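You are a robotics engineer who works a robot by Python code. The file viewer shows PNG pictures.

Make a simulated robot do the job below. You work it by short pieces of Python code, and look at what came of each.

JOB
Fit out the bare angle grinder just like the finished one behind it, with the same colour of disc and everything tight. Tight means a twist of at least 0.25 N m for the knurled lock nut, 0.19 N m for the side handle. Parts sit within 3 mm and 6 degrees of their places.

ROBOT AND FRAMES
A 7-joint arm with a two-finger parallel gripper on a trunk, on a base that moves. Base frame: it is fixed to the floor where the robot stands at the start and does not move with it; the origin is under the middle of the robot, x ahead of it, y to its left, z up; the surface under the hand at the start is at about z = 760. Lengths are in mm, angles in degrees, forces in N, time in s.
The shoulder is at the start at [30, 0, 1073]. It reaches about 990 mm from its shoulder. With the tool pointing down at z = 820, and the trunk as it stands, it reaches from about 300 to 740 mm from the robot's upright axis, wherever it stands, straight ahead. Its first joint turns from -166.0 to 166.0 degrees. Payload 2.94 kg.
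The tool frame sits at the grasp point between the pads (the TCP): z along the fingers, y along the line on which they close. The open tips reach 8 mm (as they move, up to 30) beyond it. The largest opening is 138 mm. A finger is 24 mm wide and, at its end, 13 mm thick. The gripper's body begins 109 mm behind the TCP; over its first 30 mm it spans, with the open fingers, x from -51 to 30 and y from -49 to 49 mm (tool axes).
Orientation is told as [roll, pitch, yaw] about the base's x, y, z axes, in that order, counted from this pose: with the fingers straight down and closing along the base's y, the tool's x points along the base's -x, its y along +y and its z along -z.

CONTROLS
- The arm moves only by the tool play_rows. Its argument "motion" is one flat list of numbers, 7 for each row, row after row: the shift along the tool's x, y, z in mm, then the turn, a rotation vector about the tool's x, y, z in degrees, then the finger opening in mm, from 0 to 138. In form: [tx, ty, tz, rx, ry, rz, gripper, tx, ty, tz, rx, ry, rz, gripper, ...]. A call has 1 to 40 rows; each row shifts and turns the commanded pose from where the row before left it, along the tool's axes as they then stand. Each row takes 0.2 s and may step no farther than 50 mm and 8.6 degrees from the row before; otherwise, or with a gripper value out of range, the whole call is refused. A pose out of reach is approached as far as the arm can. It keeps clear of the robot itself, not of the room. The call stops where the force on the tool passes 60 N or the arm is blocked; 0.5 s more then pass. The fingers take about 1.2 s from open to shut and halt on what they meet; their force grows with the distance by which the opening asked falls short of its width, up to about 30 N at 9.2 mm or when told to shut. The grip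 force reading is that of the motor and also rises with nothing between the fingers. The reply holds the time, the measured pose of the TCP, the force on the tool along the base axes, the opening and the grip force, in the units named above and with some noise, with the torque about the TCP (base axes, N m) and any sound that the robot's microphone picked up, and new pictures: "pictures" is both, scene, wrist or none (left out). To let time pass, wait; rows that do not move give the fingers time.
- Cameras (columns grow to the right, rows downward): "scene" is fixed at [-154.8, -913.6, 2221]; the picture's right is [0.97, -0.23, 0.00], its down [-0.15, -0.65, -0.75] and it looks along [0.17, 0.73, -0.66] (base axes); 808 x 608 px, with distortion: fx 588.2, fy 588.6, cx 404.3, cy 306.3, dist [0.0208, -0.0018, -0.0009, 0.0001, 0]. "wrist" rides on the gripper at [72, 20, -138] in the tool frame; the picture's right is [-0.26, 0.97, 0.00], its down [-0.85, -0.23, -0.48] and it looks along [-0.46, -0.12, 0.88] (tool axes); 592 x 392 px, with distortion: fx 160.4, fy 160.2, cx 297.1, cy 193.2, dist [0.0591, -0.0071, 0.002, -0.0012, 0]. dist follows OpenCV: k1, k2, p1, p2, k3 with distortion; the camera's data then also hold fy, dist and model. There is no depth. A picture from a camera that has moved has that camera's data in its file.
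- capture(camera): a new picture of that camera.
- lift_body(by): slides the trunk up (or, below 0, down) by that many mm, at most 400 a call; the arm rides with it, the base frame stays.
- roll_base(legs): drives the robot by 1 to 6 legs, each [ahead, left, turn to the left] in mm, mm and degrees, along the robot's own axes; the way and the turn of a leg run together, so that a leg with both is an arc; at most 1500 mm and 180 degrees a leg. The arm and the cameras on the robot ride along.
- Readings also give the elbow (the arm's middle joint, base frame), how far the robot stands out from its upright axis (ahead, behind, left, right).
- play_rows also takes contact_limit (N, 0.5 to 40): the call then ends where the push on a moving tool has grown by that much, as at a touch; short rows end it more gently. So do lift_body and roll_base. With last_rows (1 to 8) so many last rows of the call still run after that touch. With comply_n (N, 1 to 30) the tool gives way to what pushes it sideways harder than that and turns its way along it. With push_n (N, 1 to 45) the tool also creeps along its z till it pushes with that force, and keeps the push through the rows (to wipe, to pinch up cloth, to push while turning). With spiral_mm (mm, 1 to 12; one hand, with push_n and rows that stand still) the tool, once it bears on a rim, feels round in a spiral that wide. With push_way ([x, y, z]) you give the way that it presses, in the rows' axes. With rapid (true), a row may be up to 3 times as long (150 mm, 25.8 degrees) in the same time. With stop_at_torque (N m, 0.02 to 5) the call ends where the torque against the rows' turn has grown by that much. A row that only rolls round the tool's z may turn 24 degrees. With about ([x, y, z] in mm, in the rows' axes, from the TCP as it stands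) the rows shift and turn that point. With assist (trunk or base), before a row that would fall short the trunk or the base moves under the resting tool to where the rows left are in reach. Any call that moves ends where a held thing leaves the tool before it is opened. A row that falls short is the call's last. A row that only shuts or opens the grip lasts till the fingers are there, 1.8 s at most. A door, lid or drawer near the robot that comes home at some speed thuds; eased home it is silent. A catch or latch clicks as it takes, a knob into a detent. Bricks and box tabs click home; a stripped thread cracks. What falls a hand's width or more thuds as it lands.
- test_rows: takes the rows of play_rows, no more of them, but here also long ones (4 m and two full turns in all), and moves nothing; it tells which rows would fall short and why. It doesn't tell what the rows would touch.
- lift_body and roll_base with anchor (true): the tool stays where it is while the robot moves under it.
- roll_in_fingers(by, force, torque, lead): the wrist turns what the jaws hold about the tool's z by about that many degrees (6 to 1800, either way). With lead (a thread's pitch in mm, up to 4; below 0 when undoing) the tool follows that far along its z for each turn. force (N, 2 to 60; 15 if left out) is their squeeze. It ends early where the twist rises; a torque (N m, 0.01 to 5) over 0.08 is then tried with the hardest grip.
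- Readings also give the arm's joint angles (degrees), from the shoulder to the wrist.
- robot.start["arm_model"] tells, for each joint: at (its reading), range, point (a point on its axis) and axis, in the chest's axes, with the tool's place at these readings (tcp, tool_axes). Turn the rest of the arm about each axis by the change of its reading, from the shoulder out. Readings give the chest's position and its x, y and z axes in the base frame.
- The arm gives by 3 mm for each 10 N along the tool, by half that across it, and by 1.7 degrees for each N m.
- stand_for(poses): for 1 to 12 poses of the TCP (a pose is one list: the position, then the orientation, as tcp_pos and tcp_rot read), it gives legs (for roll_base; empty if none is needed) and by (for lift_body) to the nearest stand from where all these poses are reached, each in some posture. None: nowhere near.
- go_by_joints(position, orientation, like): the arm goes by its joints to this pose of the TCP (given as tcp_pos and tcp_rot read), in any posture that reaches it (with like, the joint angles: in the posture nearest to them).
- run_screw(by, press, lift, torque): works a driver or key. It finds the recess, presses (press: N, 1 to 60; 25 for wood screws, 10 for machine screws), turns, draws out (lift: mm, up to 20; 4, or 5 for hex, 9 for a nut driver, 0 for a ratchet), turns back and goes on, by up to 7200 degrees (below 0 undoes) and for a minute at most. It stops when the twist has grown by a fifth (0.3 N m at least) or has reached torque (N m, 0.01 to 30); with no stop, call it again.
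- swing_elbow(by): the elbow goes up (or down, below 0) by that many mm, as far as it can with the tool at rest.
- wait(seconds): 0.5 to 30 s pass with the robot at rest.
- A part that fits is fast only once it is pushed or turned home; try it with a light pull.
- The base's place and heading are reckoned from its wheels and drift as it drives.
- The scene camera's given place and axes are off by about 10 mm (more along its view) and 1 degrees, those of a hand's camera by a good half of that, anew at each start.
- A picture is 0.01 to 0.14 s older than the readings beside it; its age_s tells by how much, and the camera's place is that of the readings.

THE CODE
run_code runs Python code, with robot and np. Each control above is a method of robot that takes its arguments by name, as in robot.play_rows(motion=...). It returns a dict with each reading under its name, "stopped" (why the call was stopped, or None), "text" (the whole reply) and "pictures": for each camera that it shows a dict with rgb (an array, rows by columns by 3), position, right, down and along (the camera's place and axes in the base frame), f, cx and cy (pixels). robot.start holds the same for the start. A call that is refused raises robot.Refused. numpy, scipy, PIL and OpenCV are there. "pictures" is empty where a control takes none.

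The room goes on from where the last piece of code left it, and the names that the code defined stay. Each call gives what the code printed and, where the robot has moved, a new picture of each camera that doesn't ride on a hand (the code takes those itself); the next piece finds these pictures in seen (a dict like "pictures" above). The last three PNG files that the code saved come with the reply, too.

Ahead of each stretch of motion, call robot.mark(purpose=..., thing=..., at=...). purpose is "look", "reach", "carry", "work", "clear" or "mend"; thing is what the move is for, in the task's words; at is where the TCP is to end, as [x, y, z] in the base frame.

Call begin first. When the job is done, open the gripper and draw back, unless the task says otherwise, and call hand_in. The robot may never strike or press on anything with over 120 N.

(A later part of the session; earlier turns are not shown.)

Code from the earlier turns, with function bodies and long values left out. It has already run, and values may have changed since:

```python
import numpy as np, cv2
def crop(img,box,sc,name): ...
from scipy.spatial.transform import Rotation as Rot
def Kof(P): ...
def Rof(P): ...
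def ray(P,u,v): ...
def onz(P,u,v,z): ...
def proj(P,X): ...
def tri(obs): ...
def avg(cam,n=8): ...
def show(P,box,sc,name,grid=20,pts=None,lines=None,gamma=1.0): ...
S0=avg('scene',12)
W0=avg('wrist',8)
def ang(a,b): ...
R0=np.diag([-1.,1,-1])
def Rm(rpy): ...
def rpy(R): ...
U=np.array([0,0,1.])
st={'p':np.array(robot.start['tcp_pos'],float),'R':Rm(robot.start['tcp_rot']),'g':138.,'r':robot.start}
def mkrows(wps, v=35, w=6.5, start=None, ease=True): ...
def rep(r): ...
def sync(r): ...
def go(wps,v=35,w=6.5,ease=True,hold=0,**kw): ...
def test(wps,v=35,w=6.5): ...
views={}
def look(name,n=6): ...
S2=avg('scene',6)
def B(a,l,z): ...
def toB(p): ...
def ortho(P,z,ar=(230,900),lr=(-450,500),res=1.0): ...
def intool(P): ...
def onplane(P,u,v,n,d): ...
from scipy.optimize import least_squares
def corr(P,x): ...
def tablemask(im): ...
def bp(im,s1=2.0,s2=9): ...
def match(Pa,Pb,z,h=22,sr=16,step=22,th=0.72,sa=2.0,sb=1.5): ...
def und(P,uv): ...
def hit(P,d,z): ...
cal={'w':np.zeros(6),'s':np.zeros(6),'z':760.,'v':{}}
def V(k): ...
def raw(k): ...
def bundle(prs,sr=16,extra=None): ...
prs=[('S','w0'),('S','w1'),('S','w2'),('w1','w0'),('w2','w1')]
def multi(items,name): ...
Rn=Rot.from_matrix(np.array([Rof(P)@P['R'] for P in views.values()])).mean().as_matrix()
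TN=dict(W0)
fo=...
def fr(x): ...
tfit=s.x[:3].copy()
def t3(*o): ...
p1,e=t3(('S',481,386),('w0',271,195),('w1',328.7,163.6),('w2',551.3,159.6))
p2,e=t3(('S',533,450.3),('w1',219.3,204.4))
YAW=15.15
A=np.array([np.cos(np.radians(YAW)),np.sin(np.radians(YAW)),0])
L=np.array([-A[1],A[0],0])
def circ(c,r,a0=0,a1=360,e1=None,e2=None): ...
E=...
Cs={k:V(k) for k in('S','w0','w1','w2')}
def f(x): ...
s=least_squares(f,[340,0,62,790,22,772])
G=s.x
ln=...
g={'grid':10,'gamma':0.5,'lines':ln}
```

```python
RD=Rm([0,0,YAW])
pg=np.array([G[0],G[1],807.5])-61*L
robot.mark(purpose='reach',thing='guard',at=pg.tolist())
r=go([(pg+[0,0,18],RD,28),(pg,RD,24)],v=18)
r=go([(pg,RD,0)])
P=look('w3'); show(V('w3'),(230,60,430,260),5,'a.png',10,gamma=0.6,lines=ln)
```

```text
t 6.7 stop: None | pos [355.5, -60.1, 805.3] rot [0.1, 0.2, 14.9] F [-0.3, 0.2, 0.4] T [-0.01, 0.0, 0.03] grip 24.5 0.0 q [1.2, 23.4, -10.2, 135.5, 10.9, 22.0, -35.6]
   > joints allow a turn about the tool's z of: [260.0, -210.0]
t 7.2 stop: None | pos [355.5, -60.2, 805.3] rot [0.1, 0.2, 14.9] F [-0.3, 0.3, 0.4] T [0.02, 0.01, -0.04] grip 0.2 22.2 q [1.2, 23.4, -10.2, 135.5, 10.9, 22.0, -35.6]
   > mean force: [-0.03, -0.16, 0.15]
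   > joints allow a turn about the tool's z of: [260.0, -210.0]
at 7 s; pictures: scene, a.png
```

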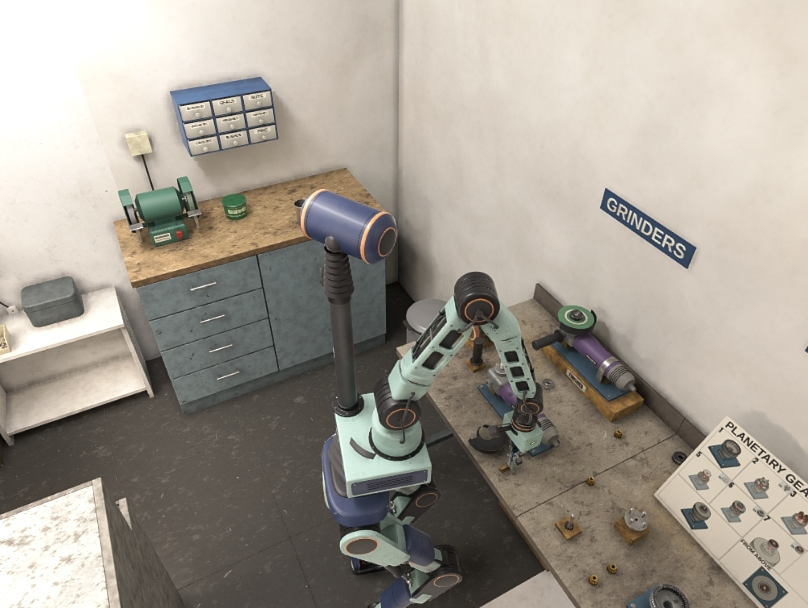

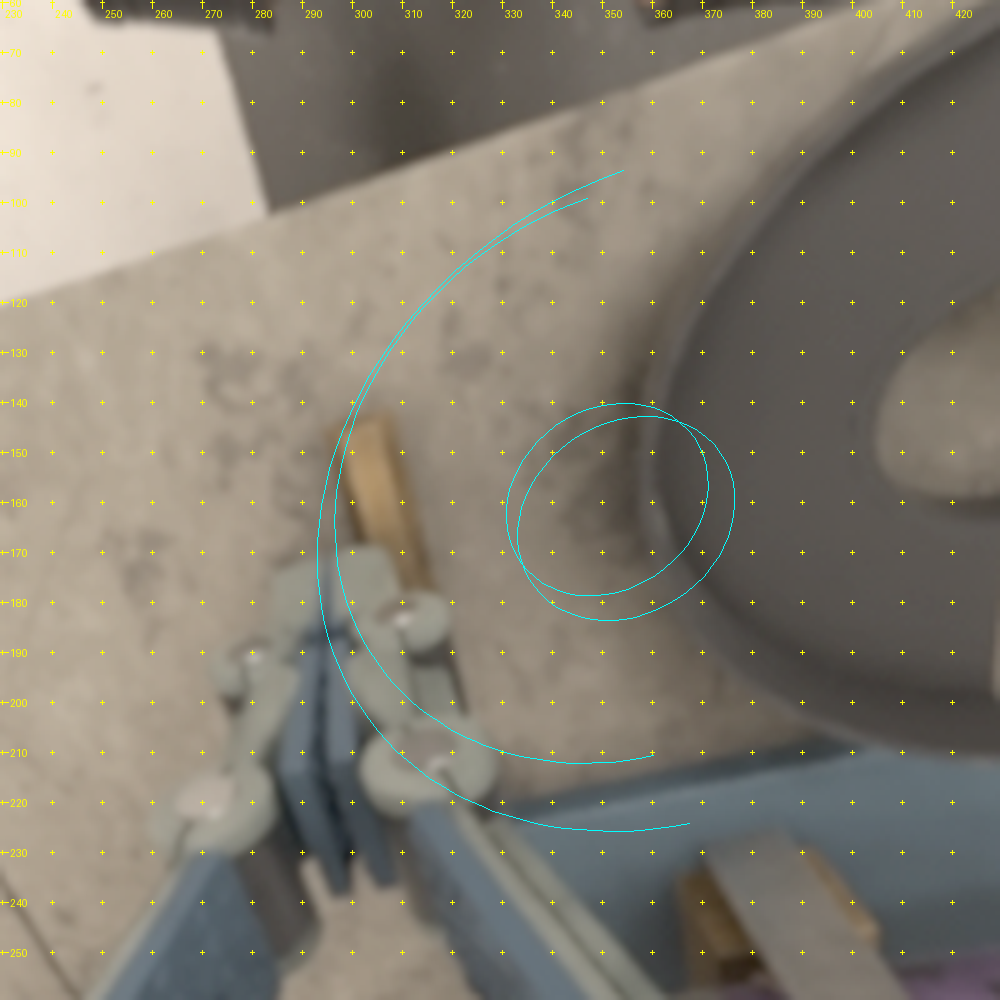

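```python
print(r['text'])
S3=corr(avg('scene',10),cal['s'])
tp=np.array(r['tcp_pos'])
show(S3,(460,400,560,490),11,'a.png',10,gamma=0.6,pts=[tp,tp-[0,0,28],tp-[0,0,28]-13*L+12*A,tp-[0,0,28]-13*L-12*A,[tp[0],tp[1],760]])
show(V('w3'),(200,0,592,300),3.3,'b.png',20,gamma=0.6,pts=[tp,tp-[0,0,28],tp-[0,0,28]-13*L-12*A,tp-[0,0,28]+13*L-12*A])
show(V('w3'),(250,130,350,260),8,'c.png',10,gamma=0.8)
```

```text
time: 7.2
tcp_pos: [355.5, -60.2, 805.3]
tcp_rot: [0.1, 0.2, 14.9]
force: [-0.3, 0.3, 0.4]
mean force: [-0.03, -0.16, 0.15]
torque: [0.02, 0.01, -0.04]
grip_width: 0.2
gripper_force: 22.2
joint angles: [1.2, 23.4, -10.2, 135.5, 10.9, 22.0, -35.6]
elbow: [203.5, -8.5, 1390.8]
joints allow a turn about the tool's z of: [260.0, -210.0]
trunk travel left (down, up): [-294.0, 160.0]
robot x, y, heading: [0.1, 0.6, -0.0]
stands out: [410.0, 283.0, 299.0, 283.0]
chest position: [0.1, 1.1, 1074.0]
chest axes: [[1.0, 0.0001, 0.0], [-0.0001, 1.0, 0.0], [0.0, 0.0, 1.0]]
at 7 s; pictures: a.png, b.png, c.png
```

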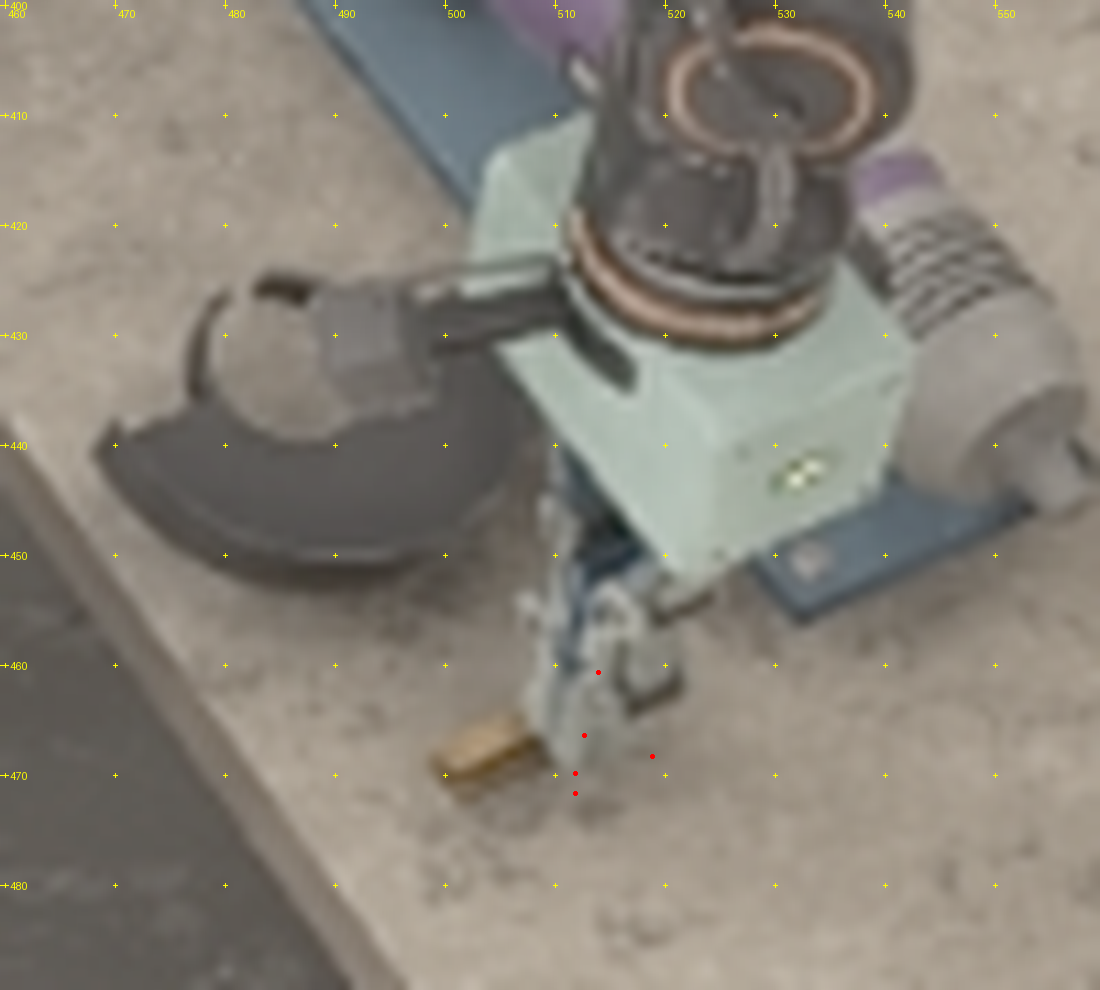

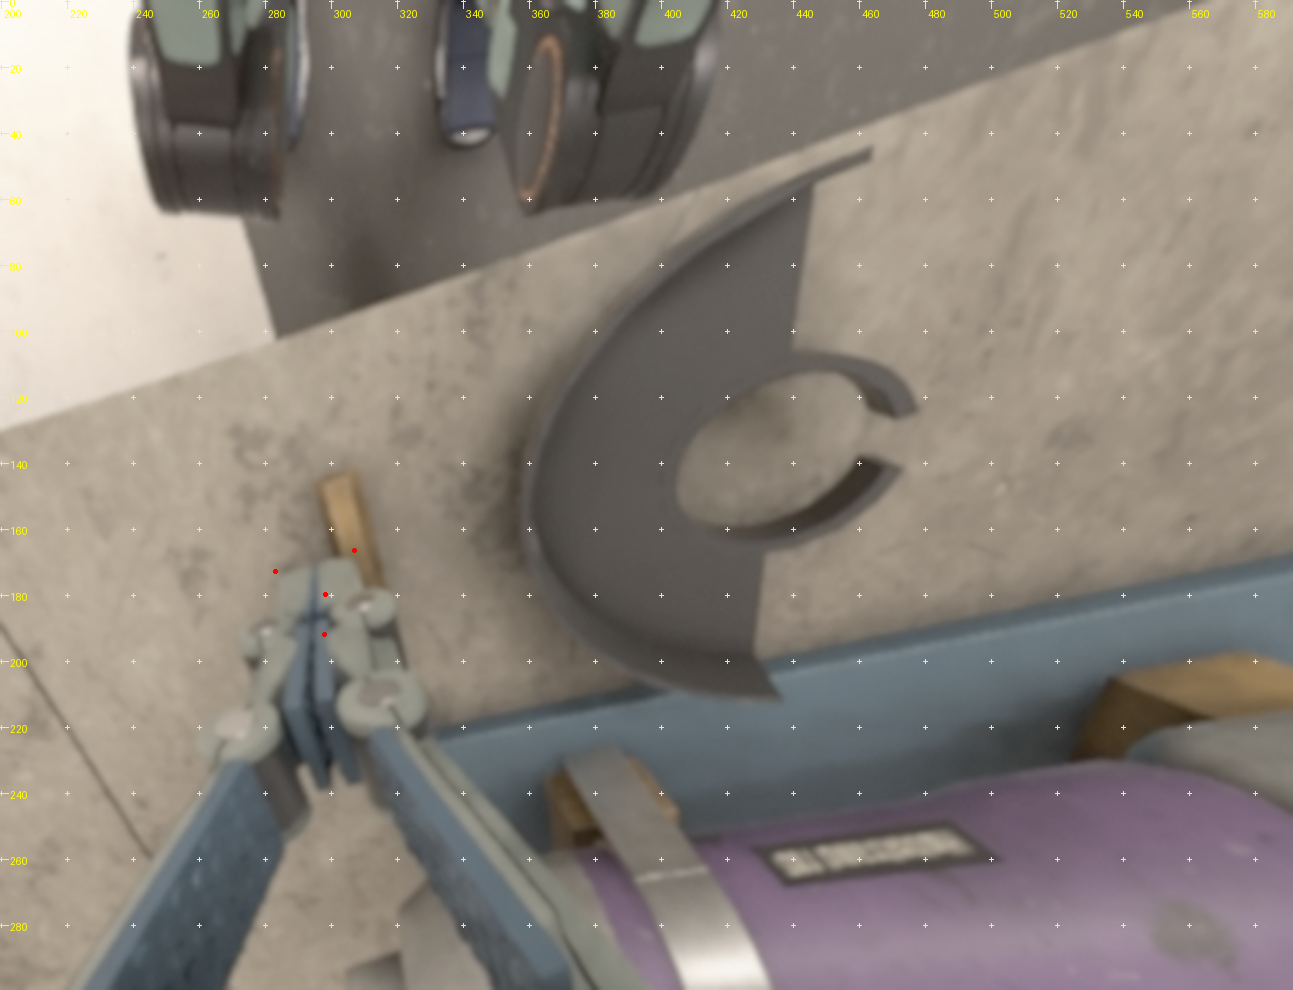

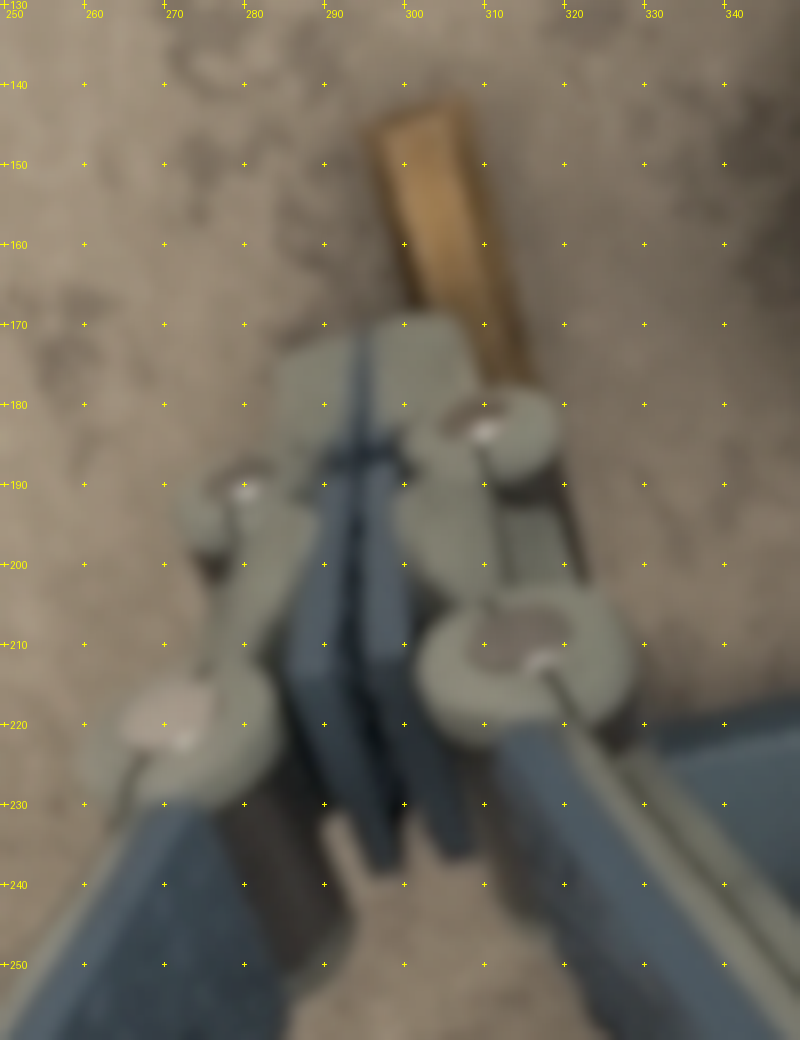

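```python
def fingers(p,R,g,zt=27.5):
    o=[]
    for sy in(-1,1):
        y0=sy*g/2;y1=sy*(g/2+12)
        o.append(np.array([[12,y0,zt-75],[12,y0,zt],[12,y1,zt],[-12,y1,zt],[-12,y0,zt],[12,y0,zt]])@R.T+p)
    o.append(np.array([[30,-49,-109],[30,49,-109],[-51,49,-109],[-51,-49,-109],[30,-49,-109]])@R.T+p)
    return o
S2c=corr(S2,cal['s'])
D=dict(S3); D['rgb']=np.clip(128+3*(S3['rgb'].astype(int)-S0['rgb']),0,255).astype('u1')
D2=dict(S2c); D2['rgb']=np.clip(128+3*(S2['rgb'].astype(int)-S0['rgb']),0,255).astype('u1')
l3=fingers(views['w3']['tcp'],views['w3']['R'],0.2); l2=fingers(views['w2']['tcp'],views['w2']['R'],37.6)
multi([(S3,(495,425,545,480),11,{'grid':10,'lines':l3}),(S3,(495,425,545,480),11,{'grid':10}),(D,(495,425,545,480),11,{'grid':10,'lines':l3})],'a.png')
multi([(S2c,(495,415,550,475),10,{'grid':10,'lines':l2}),(S2c,(495,415,550,475),10,{'grid':10}),(D2,(495,415,550,475),10,{'grid':10,'lines':l2})],'b.png')
show(V('w3'),(345,30,495,225),6,'c.png',10,gamma=0.5)
print('block',[toB(t3(('w3',*a),('S',*b))[0]-[G[0],G[1],0]) for a,b in [((295.5,145.5),(501.3,470.8)),((306.5,142.5),(499,468.3))]])
```

```text
block [array([-34.29, -53.75, 769.15]), array([-33.48, -42.25, 765.39])]
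at 7 s; pictures: a.png, b.png, c.png
```

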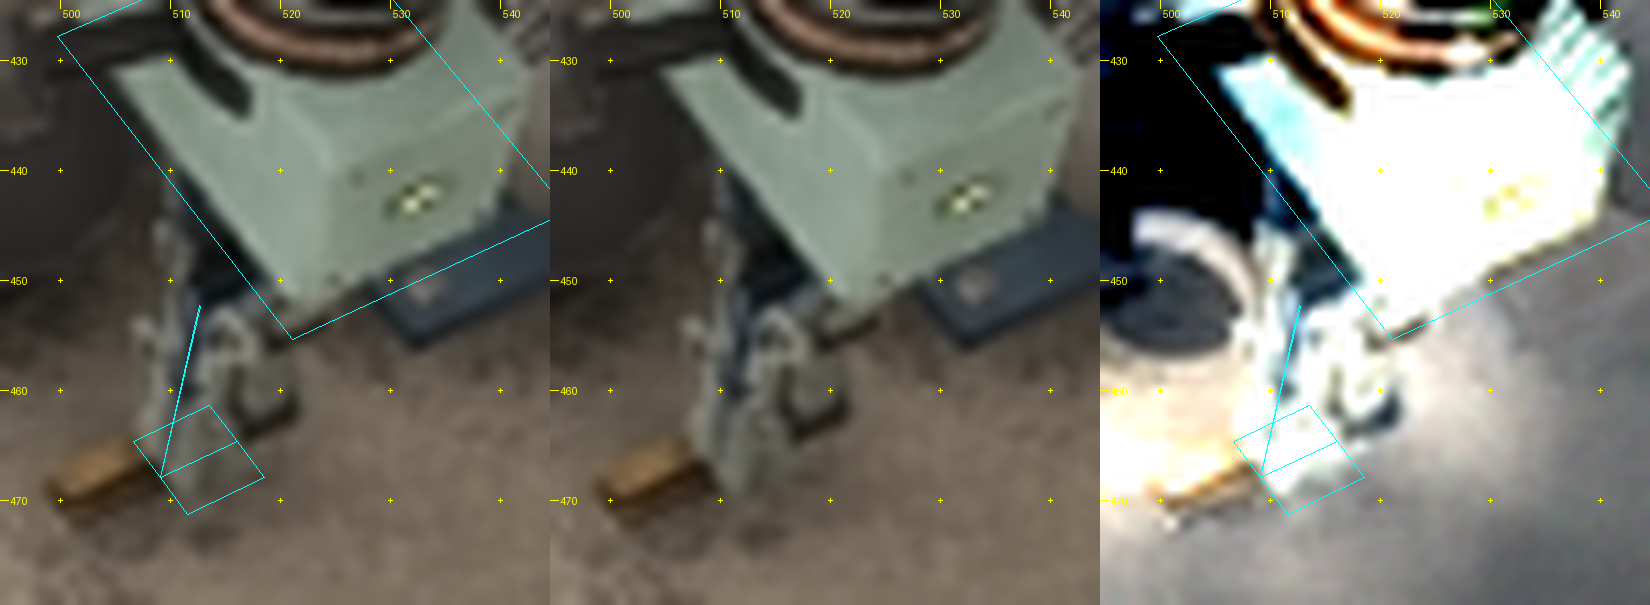

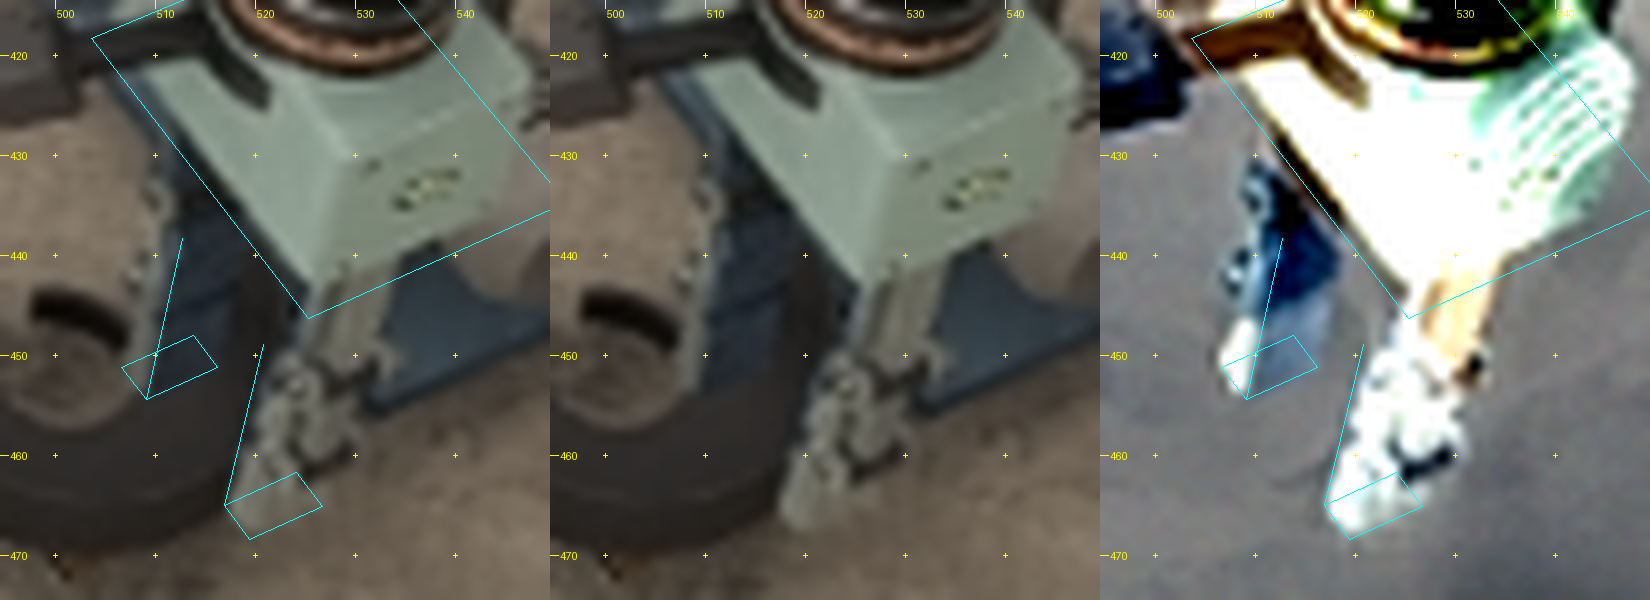

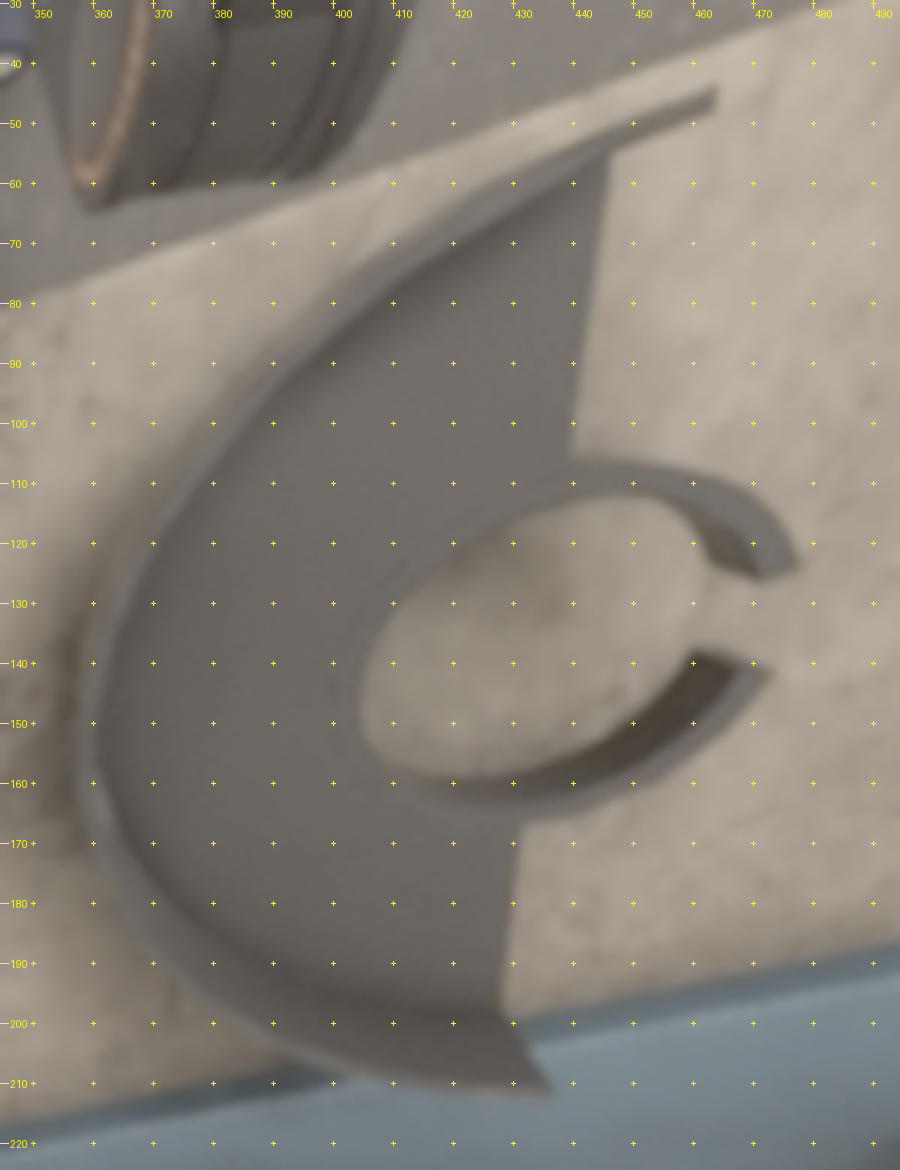

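```python
C3=V('w3')
# guard frame: origin ring centre at floor top, x along straight edge, y to the slot, z up
EP=[(C3,'wo',[(357.2,150),(358,165),(362,178),(372,191),(390,203.5),(410,210),(425,212),(359,135),(367,116),(380,95.5),(400,77),(425,60.5),(450,48.3)]),
(C3,'wi',[(360,150),(364,133),(380,103),(400,82),(420,67.3)]),
(C3,'ri',[(430,163.3),(445,161),(460,150.5),(452,112.2),(466,118)]),
(C3,'ro',[(450,106.3),(465,109.5),(474,117),(440,165.3),(455,159.5),(467,149.5)]),
(C3,'rb',[(404.5,146),(410,130.5),(420,121.5),(420,158.7),(440,155.5),(455,145),(460,119)]),
(S3,'wo',[(490,450.3),(478,446.8)])]
PP=[(C3,'e0',(464.2,43.7)),(C3,'e1',(437.5,212.3)),(C3,'f0',(446.2,55.3)),(C3,'f1',(427.8,198.5)),(C3,'r0',(439.8,105.8)),(C3,'r1',(431.8,167)),(S3,'e0',(469.8,438)),(S3,'sl',(481.3,425.2))]
def gres(x,EP,PP,prior=True):
    c=x[:3];R=Rot.from_euler('xyz',x[3:6],degrees=True).as_matrix(); Ro,Ri,H,ri,ro,h=x[6:12]
    cir={'wo':(Ro,H),'wi':(Ri,H),'ri':(ri,0),'ro':(ro,0),'rb':(ri,-h),'fl':(Ri,0)}; o=[]
    for C,k,uvs in EP:
        rr,z=cir[k]
        for uv in uvs:
            q=R.T@(onplane(C,*uv,R[:,2],R[:,2]@c+z)-c); o.append(np.hypot(q[0],q[1])-rr)
    pts={'e0':[-Ro,0,H],'e1':[Ro,0,H],'f0':[-Ri,0,0],'f1':[Ri,0,0],'r0':[-ro,0,0],'r1':[ro,0,0],'sl':[0,ro-1,0]}
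    for C,k,uv in PP: o+=list(proj(C,c+R@pts[k])[0]-uv)
    return np.array(o)
def f(x):
    R=Rot.from_euler('xyz',x[3:6],degrees=True).as_matrix(); t=np.hypot(R[2,0],R[2,1])
    return np.r_[gres(x,EP,PP),(x[6]-63)*2,(x[2]-x[6]*t-3*R[2,2]-760)*.3,(x[2]-x[10]*t-x[11]*R[2,2]-760)*.5]
s=least_squares(f,[320,65,780,17,0,8,63,60,21,22,26,14]); print(s.x,s.fun); GX=s.x.copy()
Rg=Rot.from_euler('xyz',GX[3:6],degrees=True).as_matrix(); print(toB(GX[:3]),toB([409,221.7,0]))
def glines(c,R,x=None):
    Ro,Ri,H,ri,ro,h=(GX if x is None else x)[6:12]; e1,e2,n=R.T
    return [circ(c+H*n,Ro,180,360,e1,e2),circ(c+H*n,Ri,180,360,e1,e2),circ(c,Ri,180,360,e1,e2),circ(c,ri,0,360,e1,e2),circ(c,ro,0,180,e1,e2),circ(c-h*n,ri,0,360,e1,e2),np.array([c-Ri*e1,c,c+Ri*e1])]
g={'grid':10,'gamma':.5,'lines':glines(GX[:3],Rg)}
multi([(C3,(345,30,495,225),4,g),(S3,(460,410,520,465),12,g)],'a.png')
```

```text
[316.95  62.36 781.86  19.3   -1.78  14.08  62.58  60.51  24.11  21.03
  26.    10.69] [ 0.37  0.31  0.59  0.01 -0.16 -0.5  -0.81  1.29  1.42  2.2   1.28  0.31
 -0.24  0.03 -0.13  0.62  0.69  0.45  0.67  1.78  0.67  0.92  0.86 -0.03
 -0.48 -0.71 -0.55 -0.23 -0.79 -0.36 -1.68 -2.09 -0.05 -0.24 -0.44 -0.05
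 -2.74 -1.5  -0.8  -1.3  -0.63  0.92  0.51 -1.16  0.9  -0.58 -0.54  1.95
  0.11  0.34 -0.08  0.26  0.67  0.02 -0.84 -0.52  1.57]
[322.24 -22.64 781.86] [452.73 107.1    0.  ]
at 7 s; pictures: a.png
```

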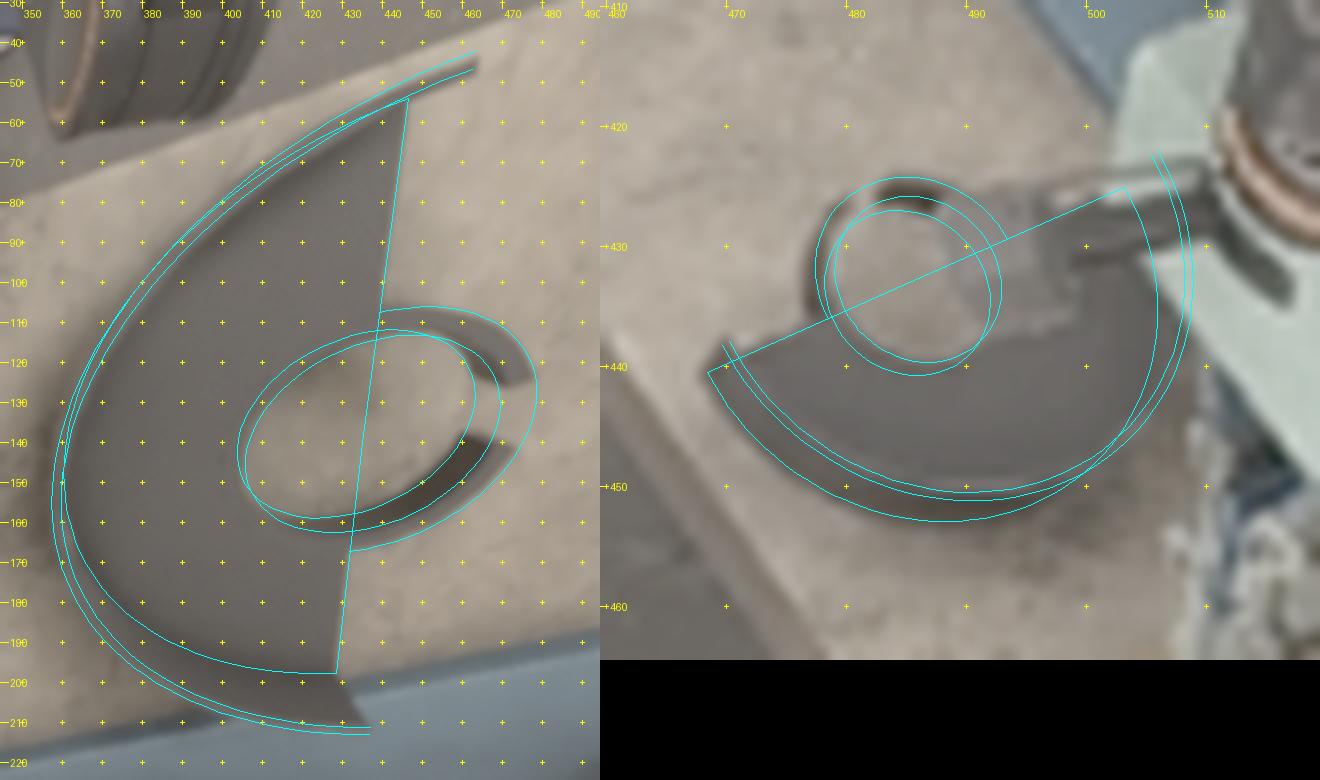

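```python
Rg=Rot.from_euler('xyz',[18.5,-1,14],degrees=True).as_matrix(); Rt=Rg@R0
pg=GX[:3]+Rg@[0,-60.8,8+28.5]
print(pg)
robot.mark(purpose='mend',thing='guard',at=pg.tolist())
sync(st['r'])
r=go([(st['p']+8*L+20*U,Rm([8,0,14.5]),14),(pg+Rg@[0,0,28],Rt,20)],v=15,w=5)
P=look('w4'); C4=V('w4'); S4=corr(avg('scene',6),cal['s'])
g={'grid':10,'gamma':.5,'lines':glines(GX[:3],Rot.from_euler('xyz',GX[3:6],degrees=True).as_matrix())}
multi([(C4,(260,80,400,230),6,g),(S4,(460,410,520,465),10,g)],'a.png')
show(C4,(260,80,400,230),7,'b.png',10,gamma=0.5)
```

```text
[333.45  -4.89 797.17]
t 9.0 stop: None | pos [334.8, -13.2, 824.9] rot [18.3, -1.1, 14.4] F [0.4, -0.2, -0.2] T [0.0, -0.03, 0.02] grip 19.0 0.0 q [16.9, 22.5, 0.0, 134.8, 29.0, 35.1, -57.1]
   > joints allow a turn about the tool's z of: [260.0, -200.0]
at 9 s; pictures: scene, a.png, b.png
```

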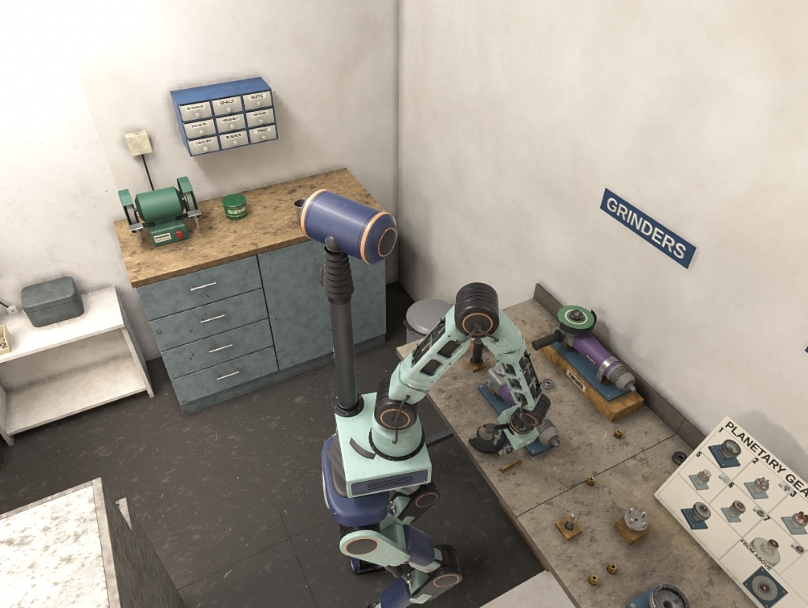

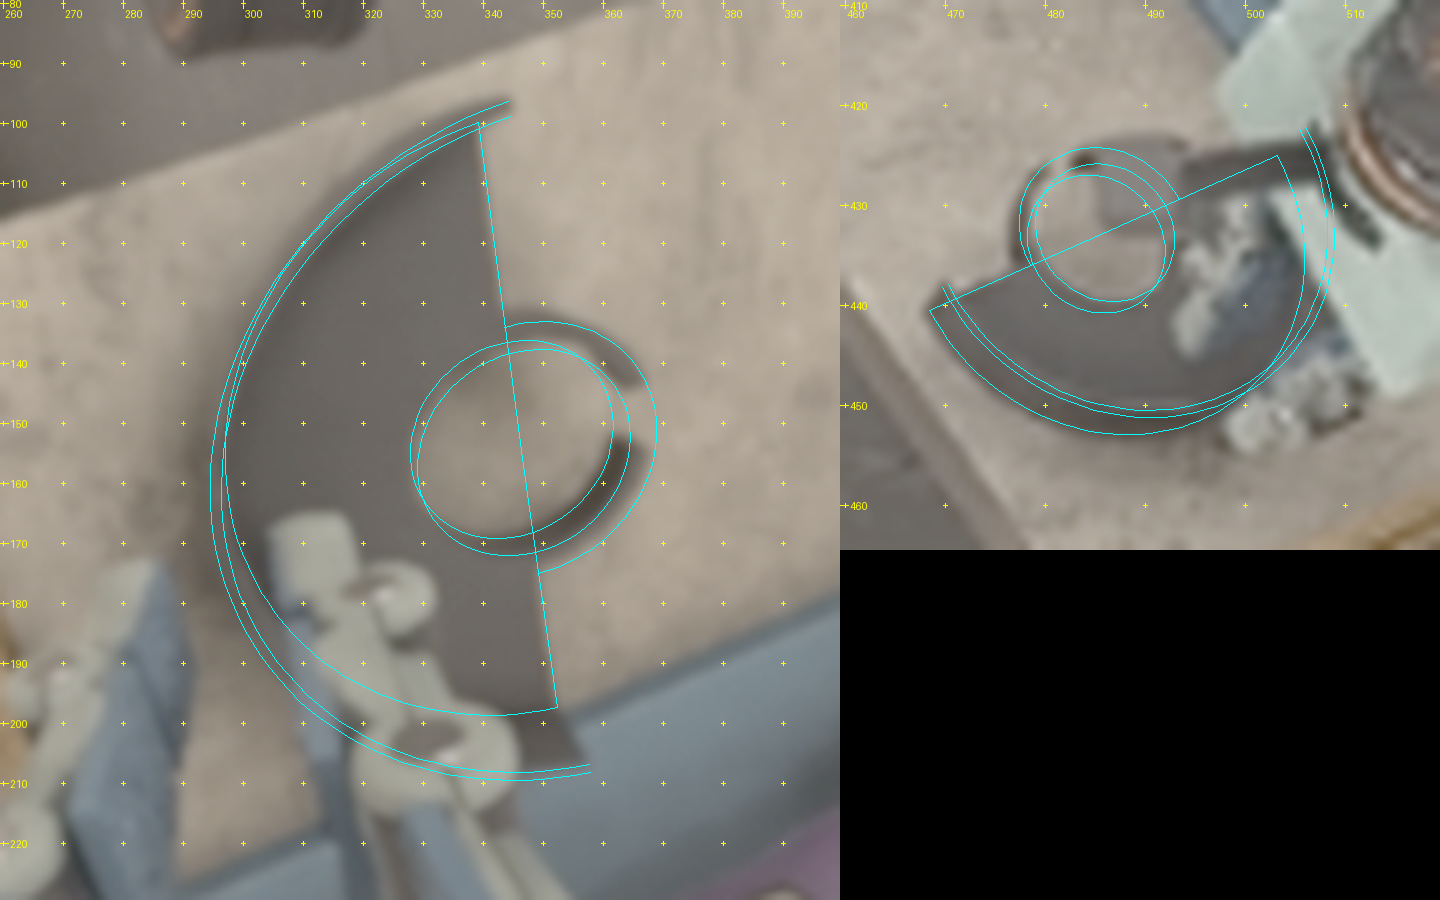

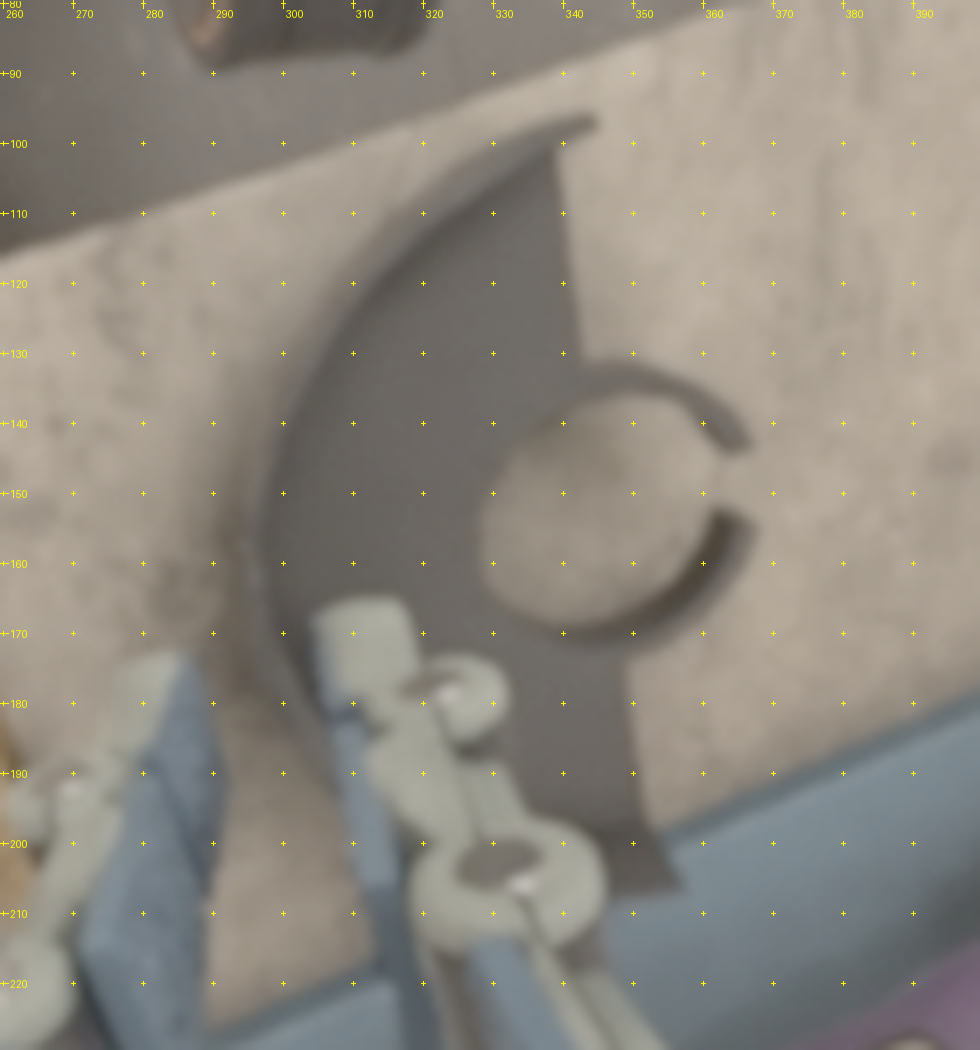

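```python
sync(st['r'])
pg=pg-0.8*A
r=go([(pg,Rt,13)],v=10,contact_limit=2.5)
P=look('w5'); C5=V('w5')
g={'grid':10,'gamma':.5,'lines':glines(GX[:3],Rot.from_euler('xyz',GX[3:6],degrees=True).as_matrix())}
multi([(C5,(260,80,400,240),5,g),(C5,(260,80,400,240),5,{'grid':10,'gamma':.5})],'a.png')
```

```text
t 10.9 stop: None | pos [333.8, -6.9, 795.9] rot [18.5, -1.1, 13.9] F [-0.1, 0.4, 0.9] T [0.04, -0.03, -0.01] grip 11.8 0.1 q [18.0, 27.1, 2.2, 135.4, 32.2, 30.0, -59.8]
   > joints allow a turn about the tool's z of: [260.0, -200.0]
at 11 s; pictures: scene, a.png
```

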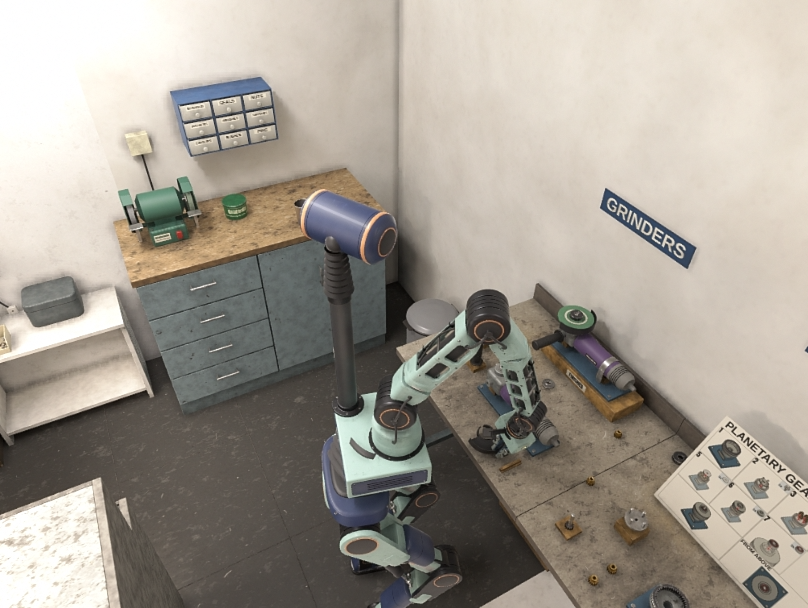

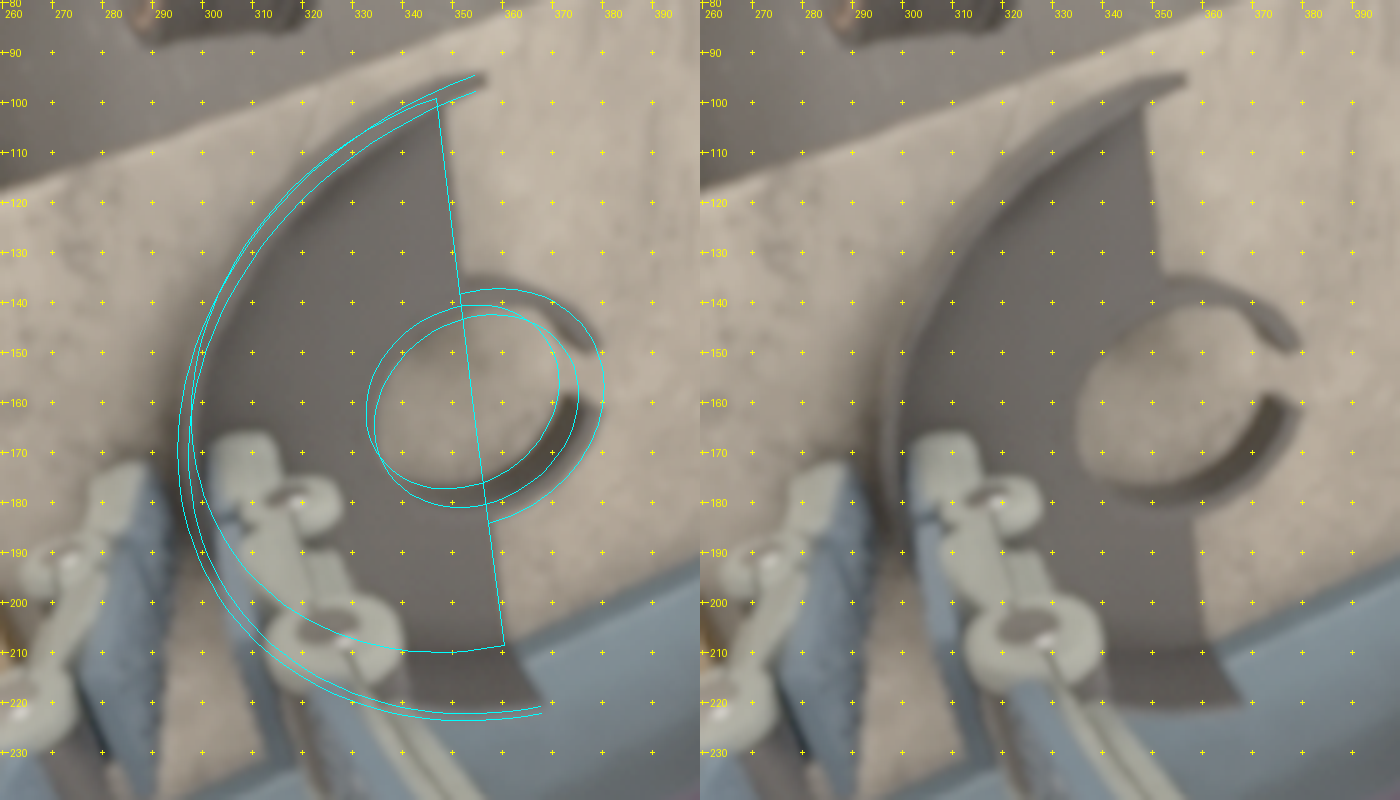

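```python
def rows(rs,**kw):
    r=robot.play_rows(motion=[float(x) for x in np.ravel(rs)],**kw); sync(r); st['g']=rs[-1][6]; rep(r); return r
r=rows([[0,2,0,0,0,0,8],[0,0,0,0,0,0,4.6]])
r=rows([[0,0,0,0,0,0,1.3]])
P=look('w6'); C6=V('w6')
multi([(C6,(260,80,400,240),5,g),(C6,(260,80,400,240),5,{'grid':10,'gamma':.5})],'a.png')
```

```text
t 11.6 stop: None | pos [333.0, -4.0, 798.9] rot [18.4, -1.0, 13.9] F [0.0, -1.3, -0.7] T [-0.03, -0.01, 0.05] grip 4.2 0.7 q [17.7, 26.9, 2.3, 135.7, 32.3, 29.8, -59.5]
   > joints allow a turn about the tool's z of: [260.0, -200.0]
t 12.5 stop: None | pos [333.1, -3.9, 798.6] rot [18.6, -1.3, 13.9] F [0.4, -0.1, 0.7] T [-0.1, 0.0, -0.02] grip 3.6 28.2 q [18.3, 27.0, 2.7, 135.7, 32.7, 29.9, -60.2]
   > mean force: [0.1, -0.55, -0.1]
   > joints allow a turn about the tool's z of: [260.0, -200.0]
at 13 s; pictures: scene, a.png
```

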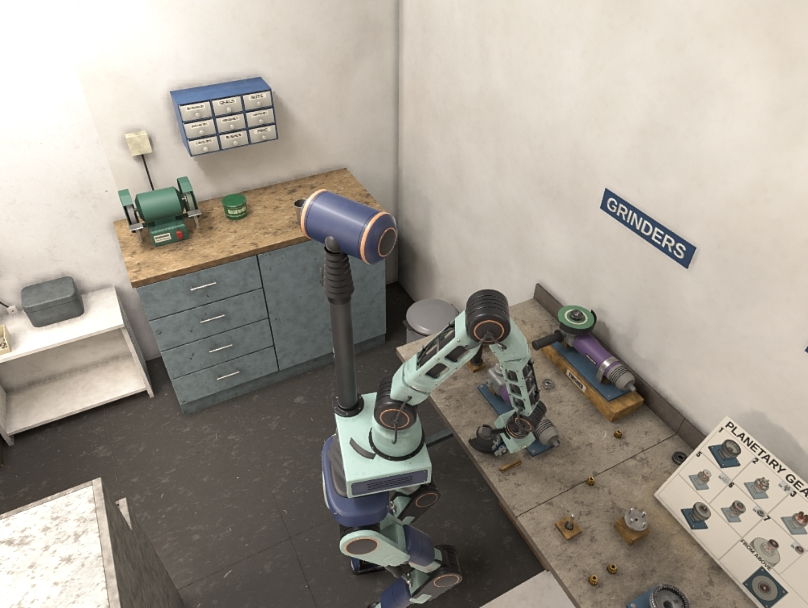

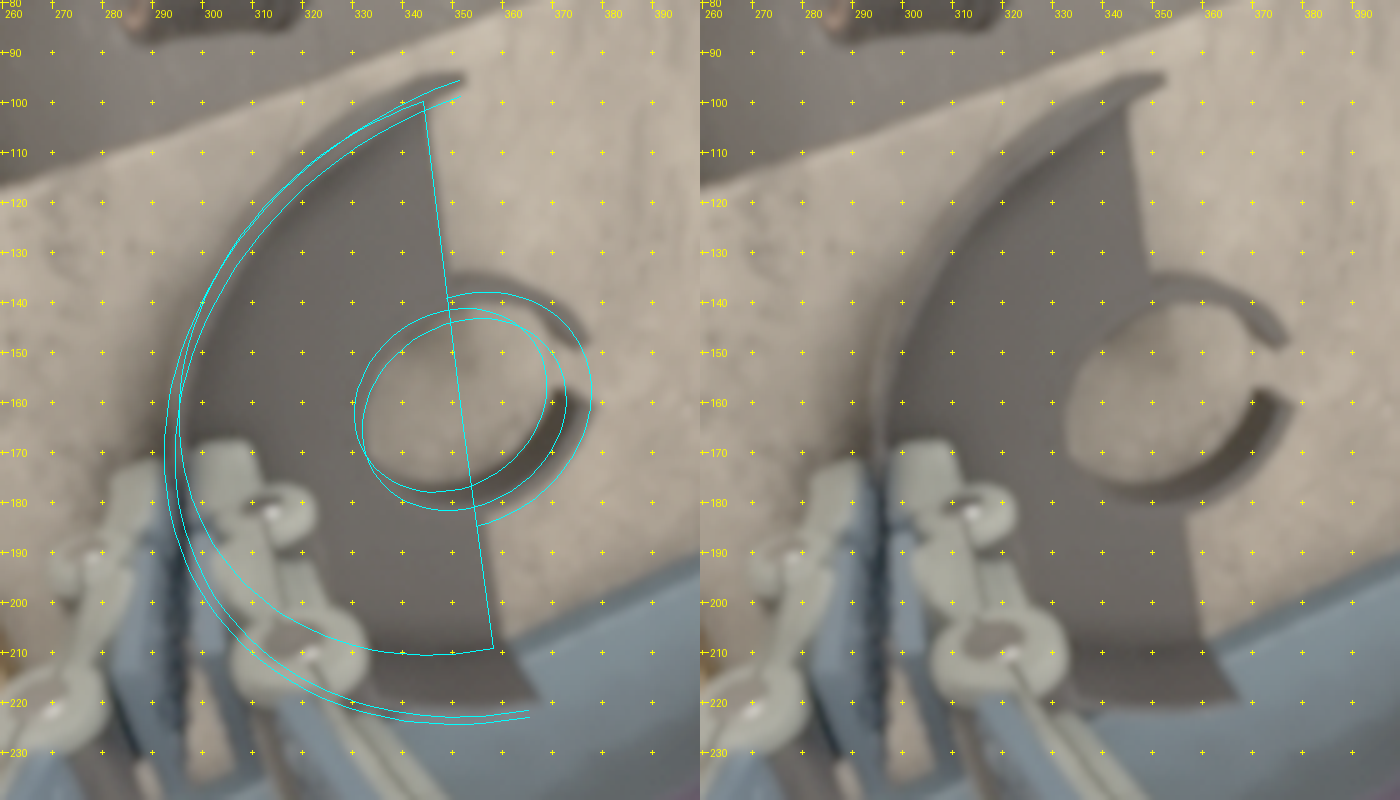

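```python
SP=np.array([409,221.7,0.])
robot.mark(purpose='carry',thing='guard',at=(SP-61*L+[0,0,915]).tolist())
p=st['p']
r=go([(p+30*U,Rt,1.3),(p+110*U+40*L+10*A,Rm([6,0,YAW]),1.3),(SP-61*L-45*A-20*L+[0,0,962],RD,1.3)],v=28,w=5)
P=look('w7'); C7=V('w7'); show(C7,(0,0,592,392),2,'a.png',50); show(C7,(280,85,440,265),6,'b.png',10,gamma=0.7)
```

```text
t 15.2 stop: None | pos [387.8, 131.7, 961.3] rot [0.2, 0.5, 15.0] F [-0.4, 0.1, -2.3] T [-0.06, -0.01, 0.01] grip 3.6 27.7 q [-13.5, 8.7, 7.2, 119.7, -1.1, 52.1, 6.4]
   > joints allow a turn about the tool's z of: [170.0, -180.0]
at 15 s; pictures: scene, a.png, b.png
```

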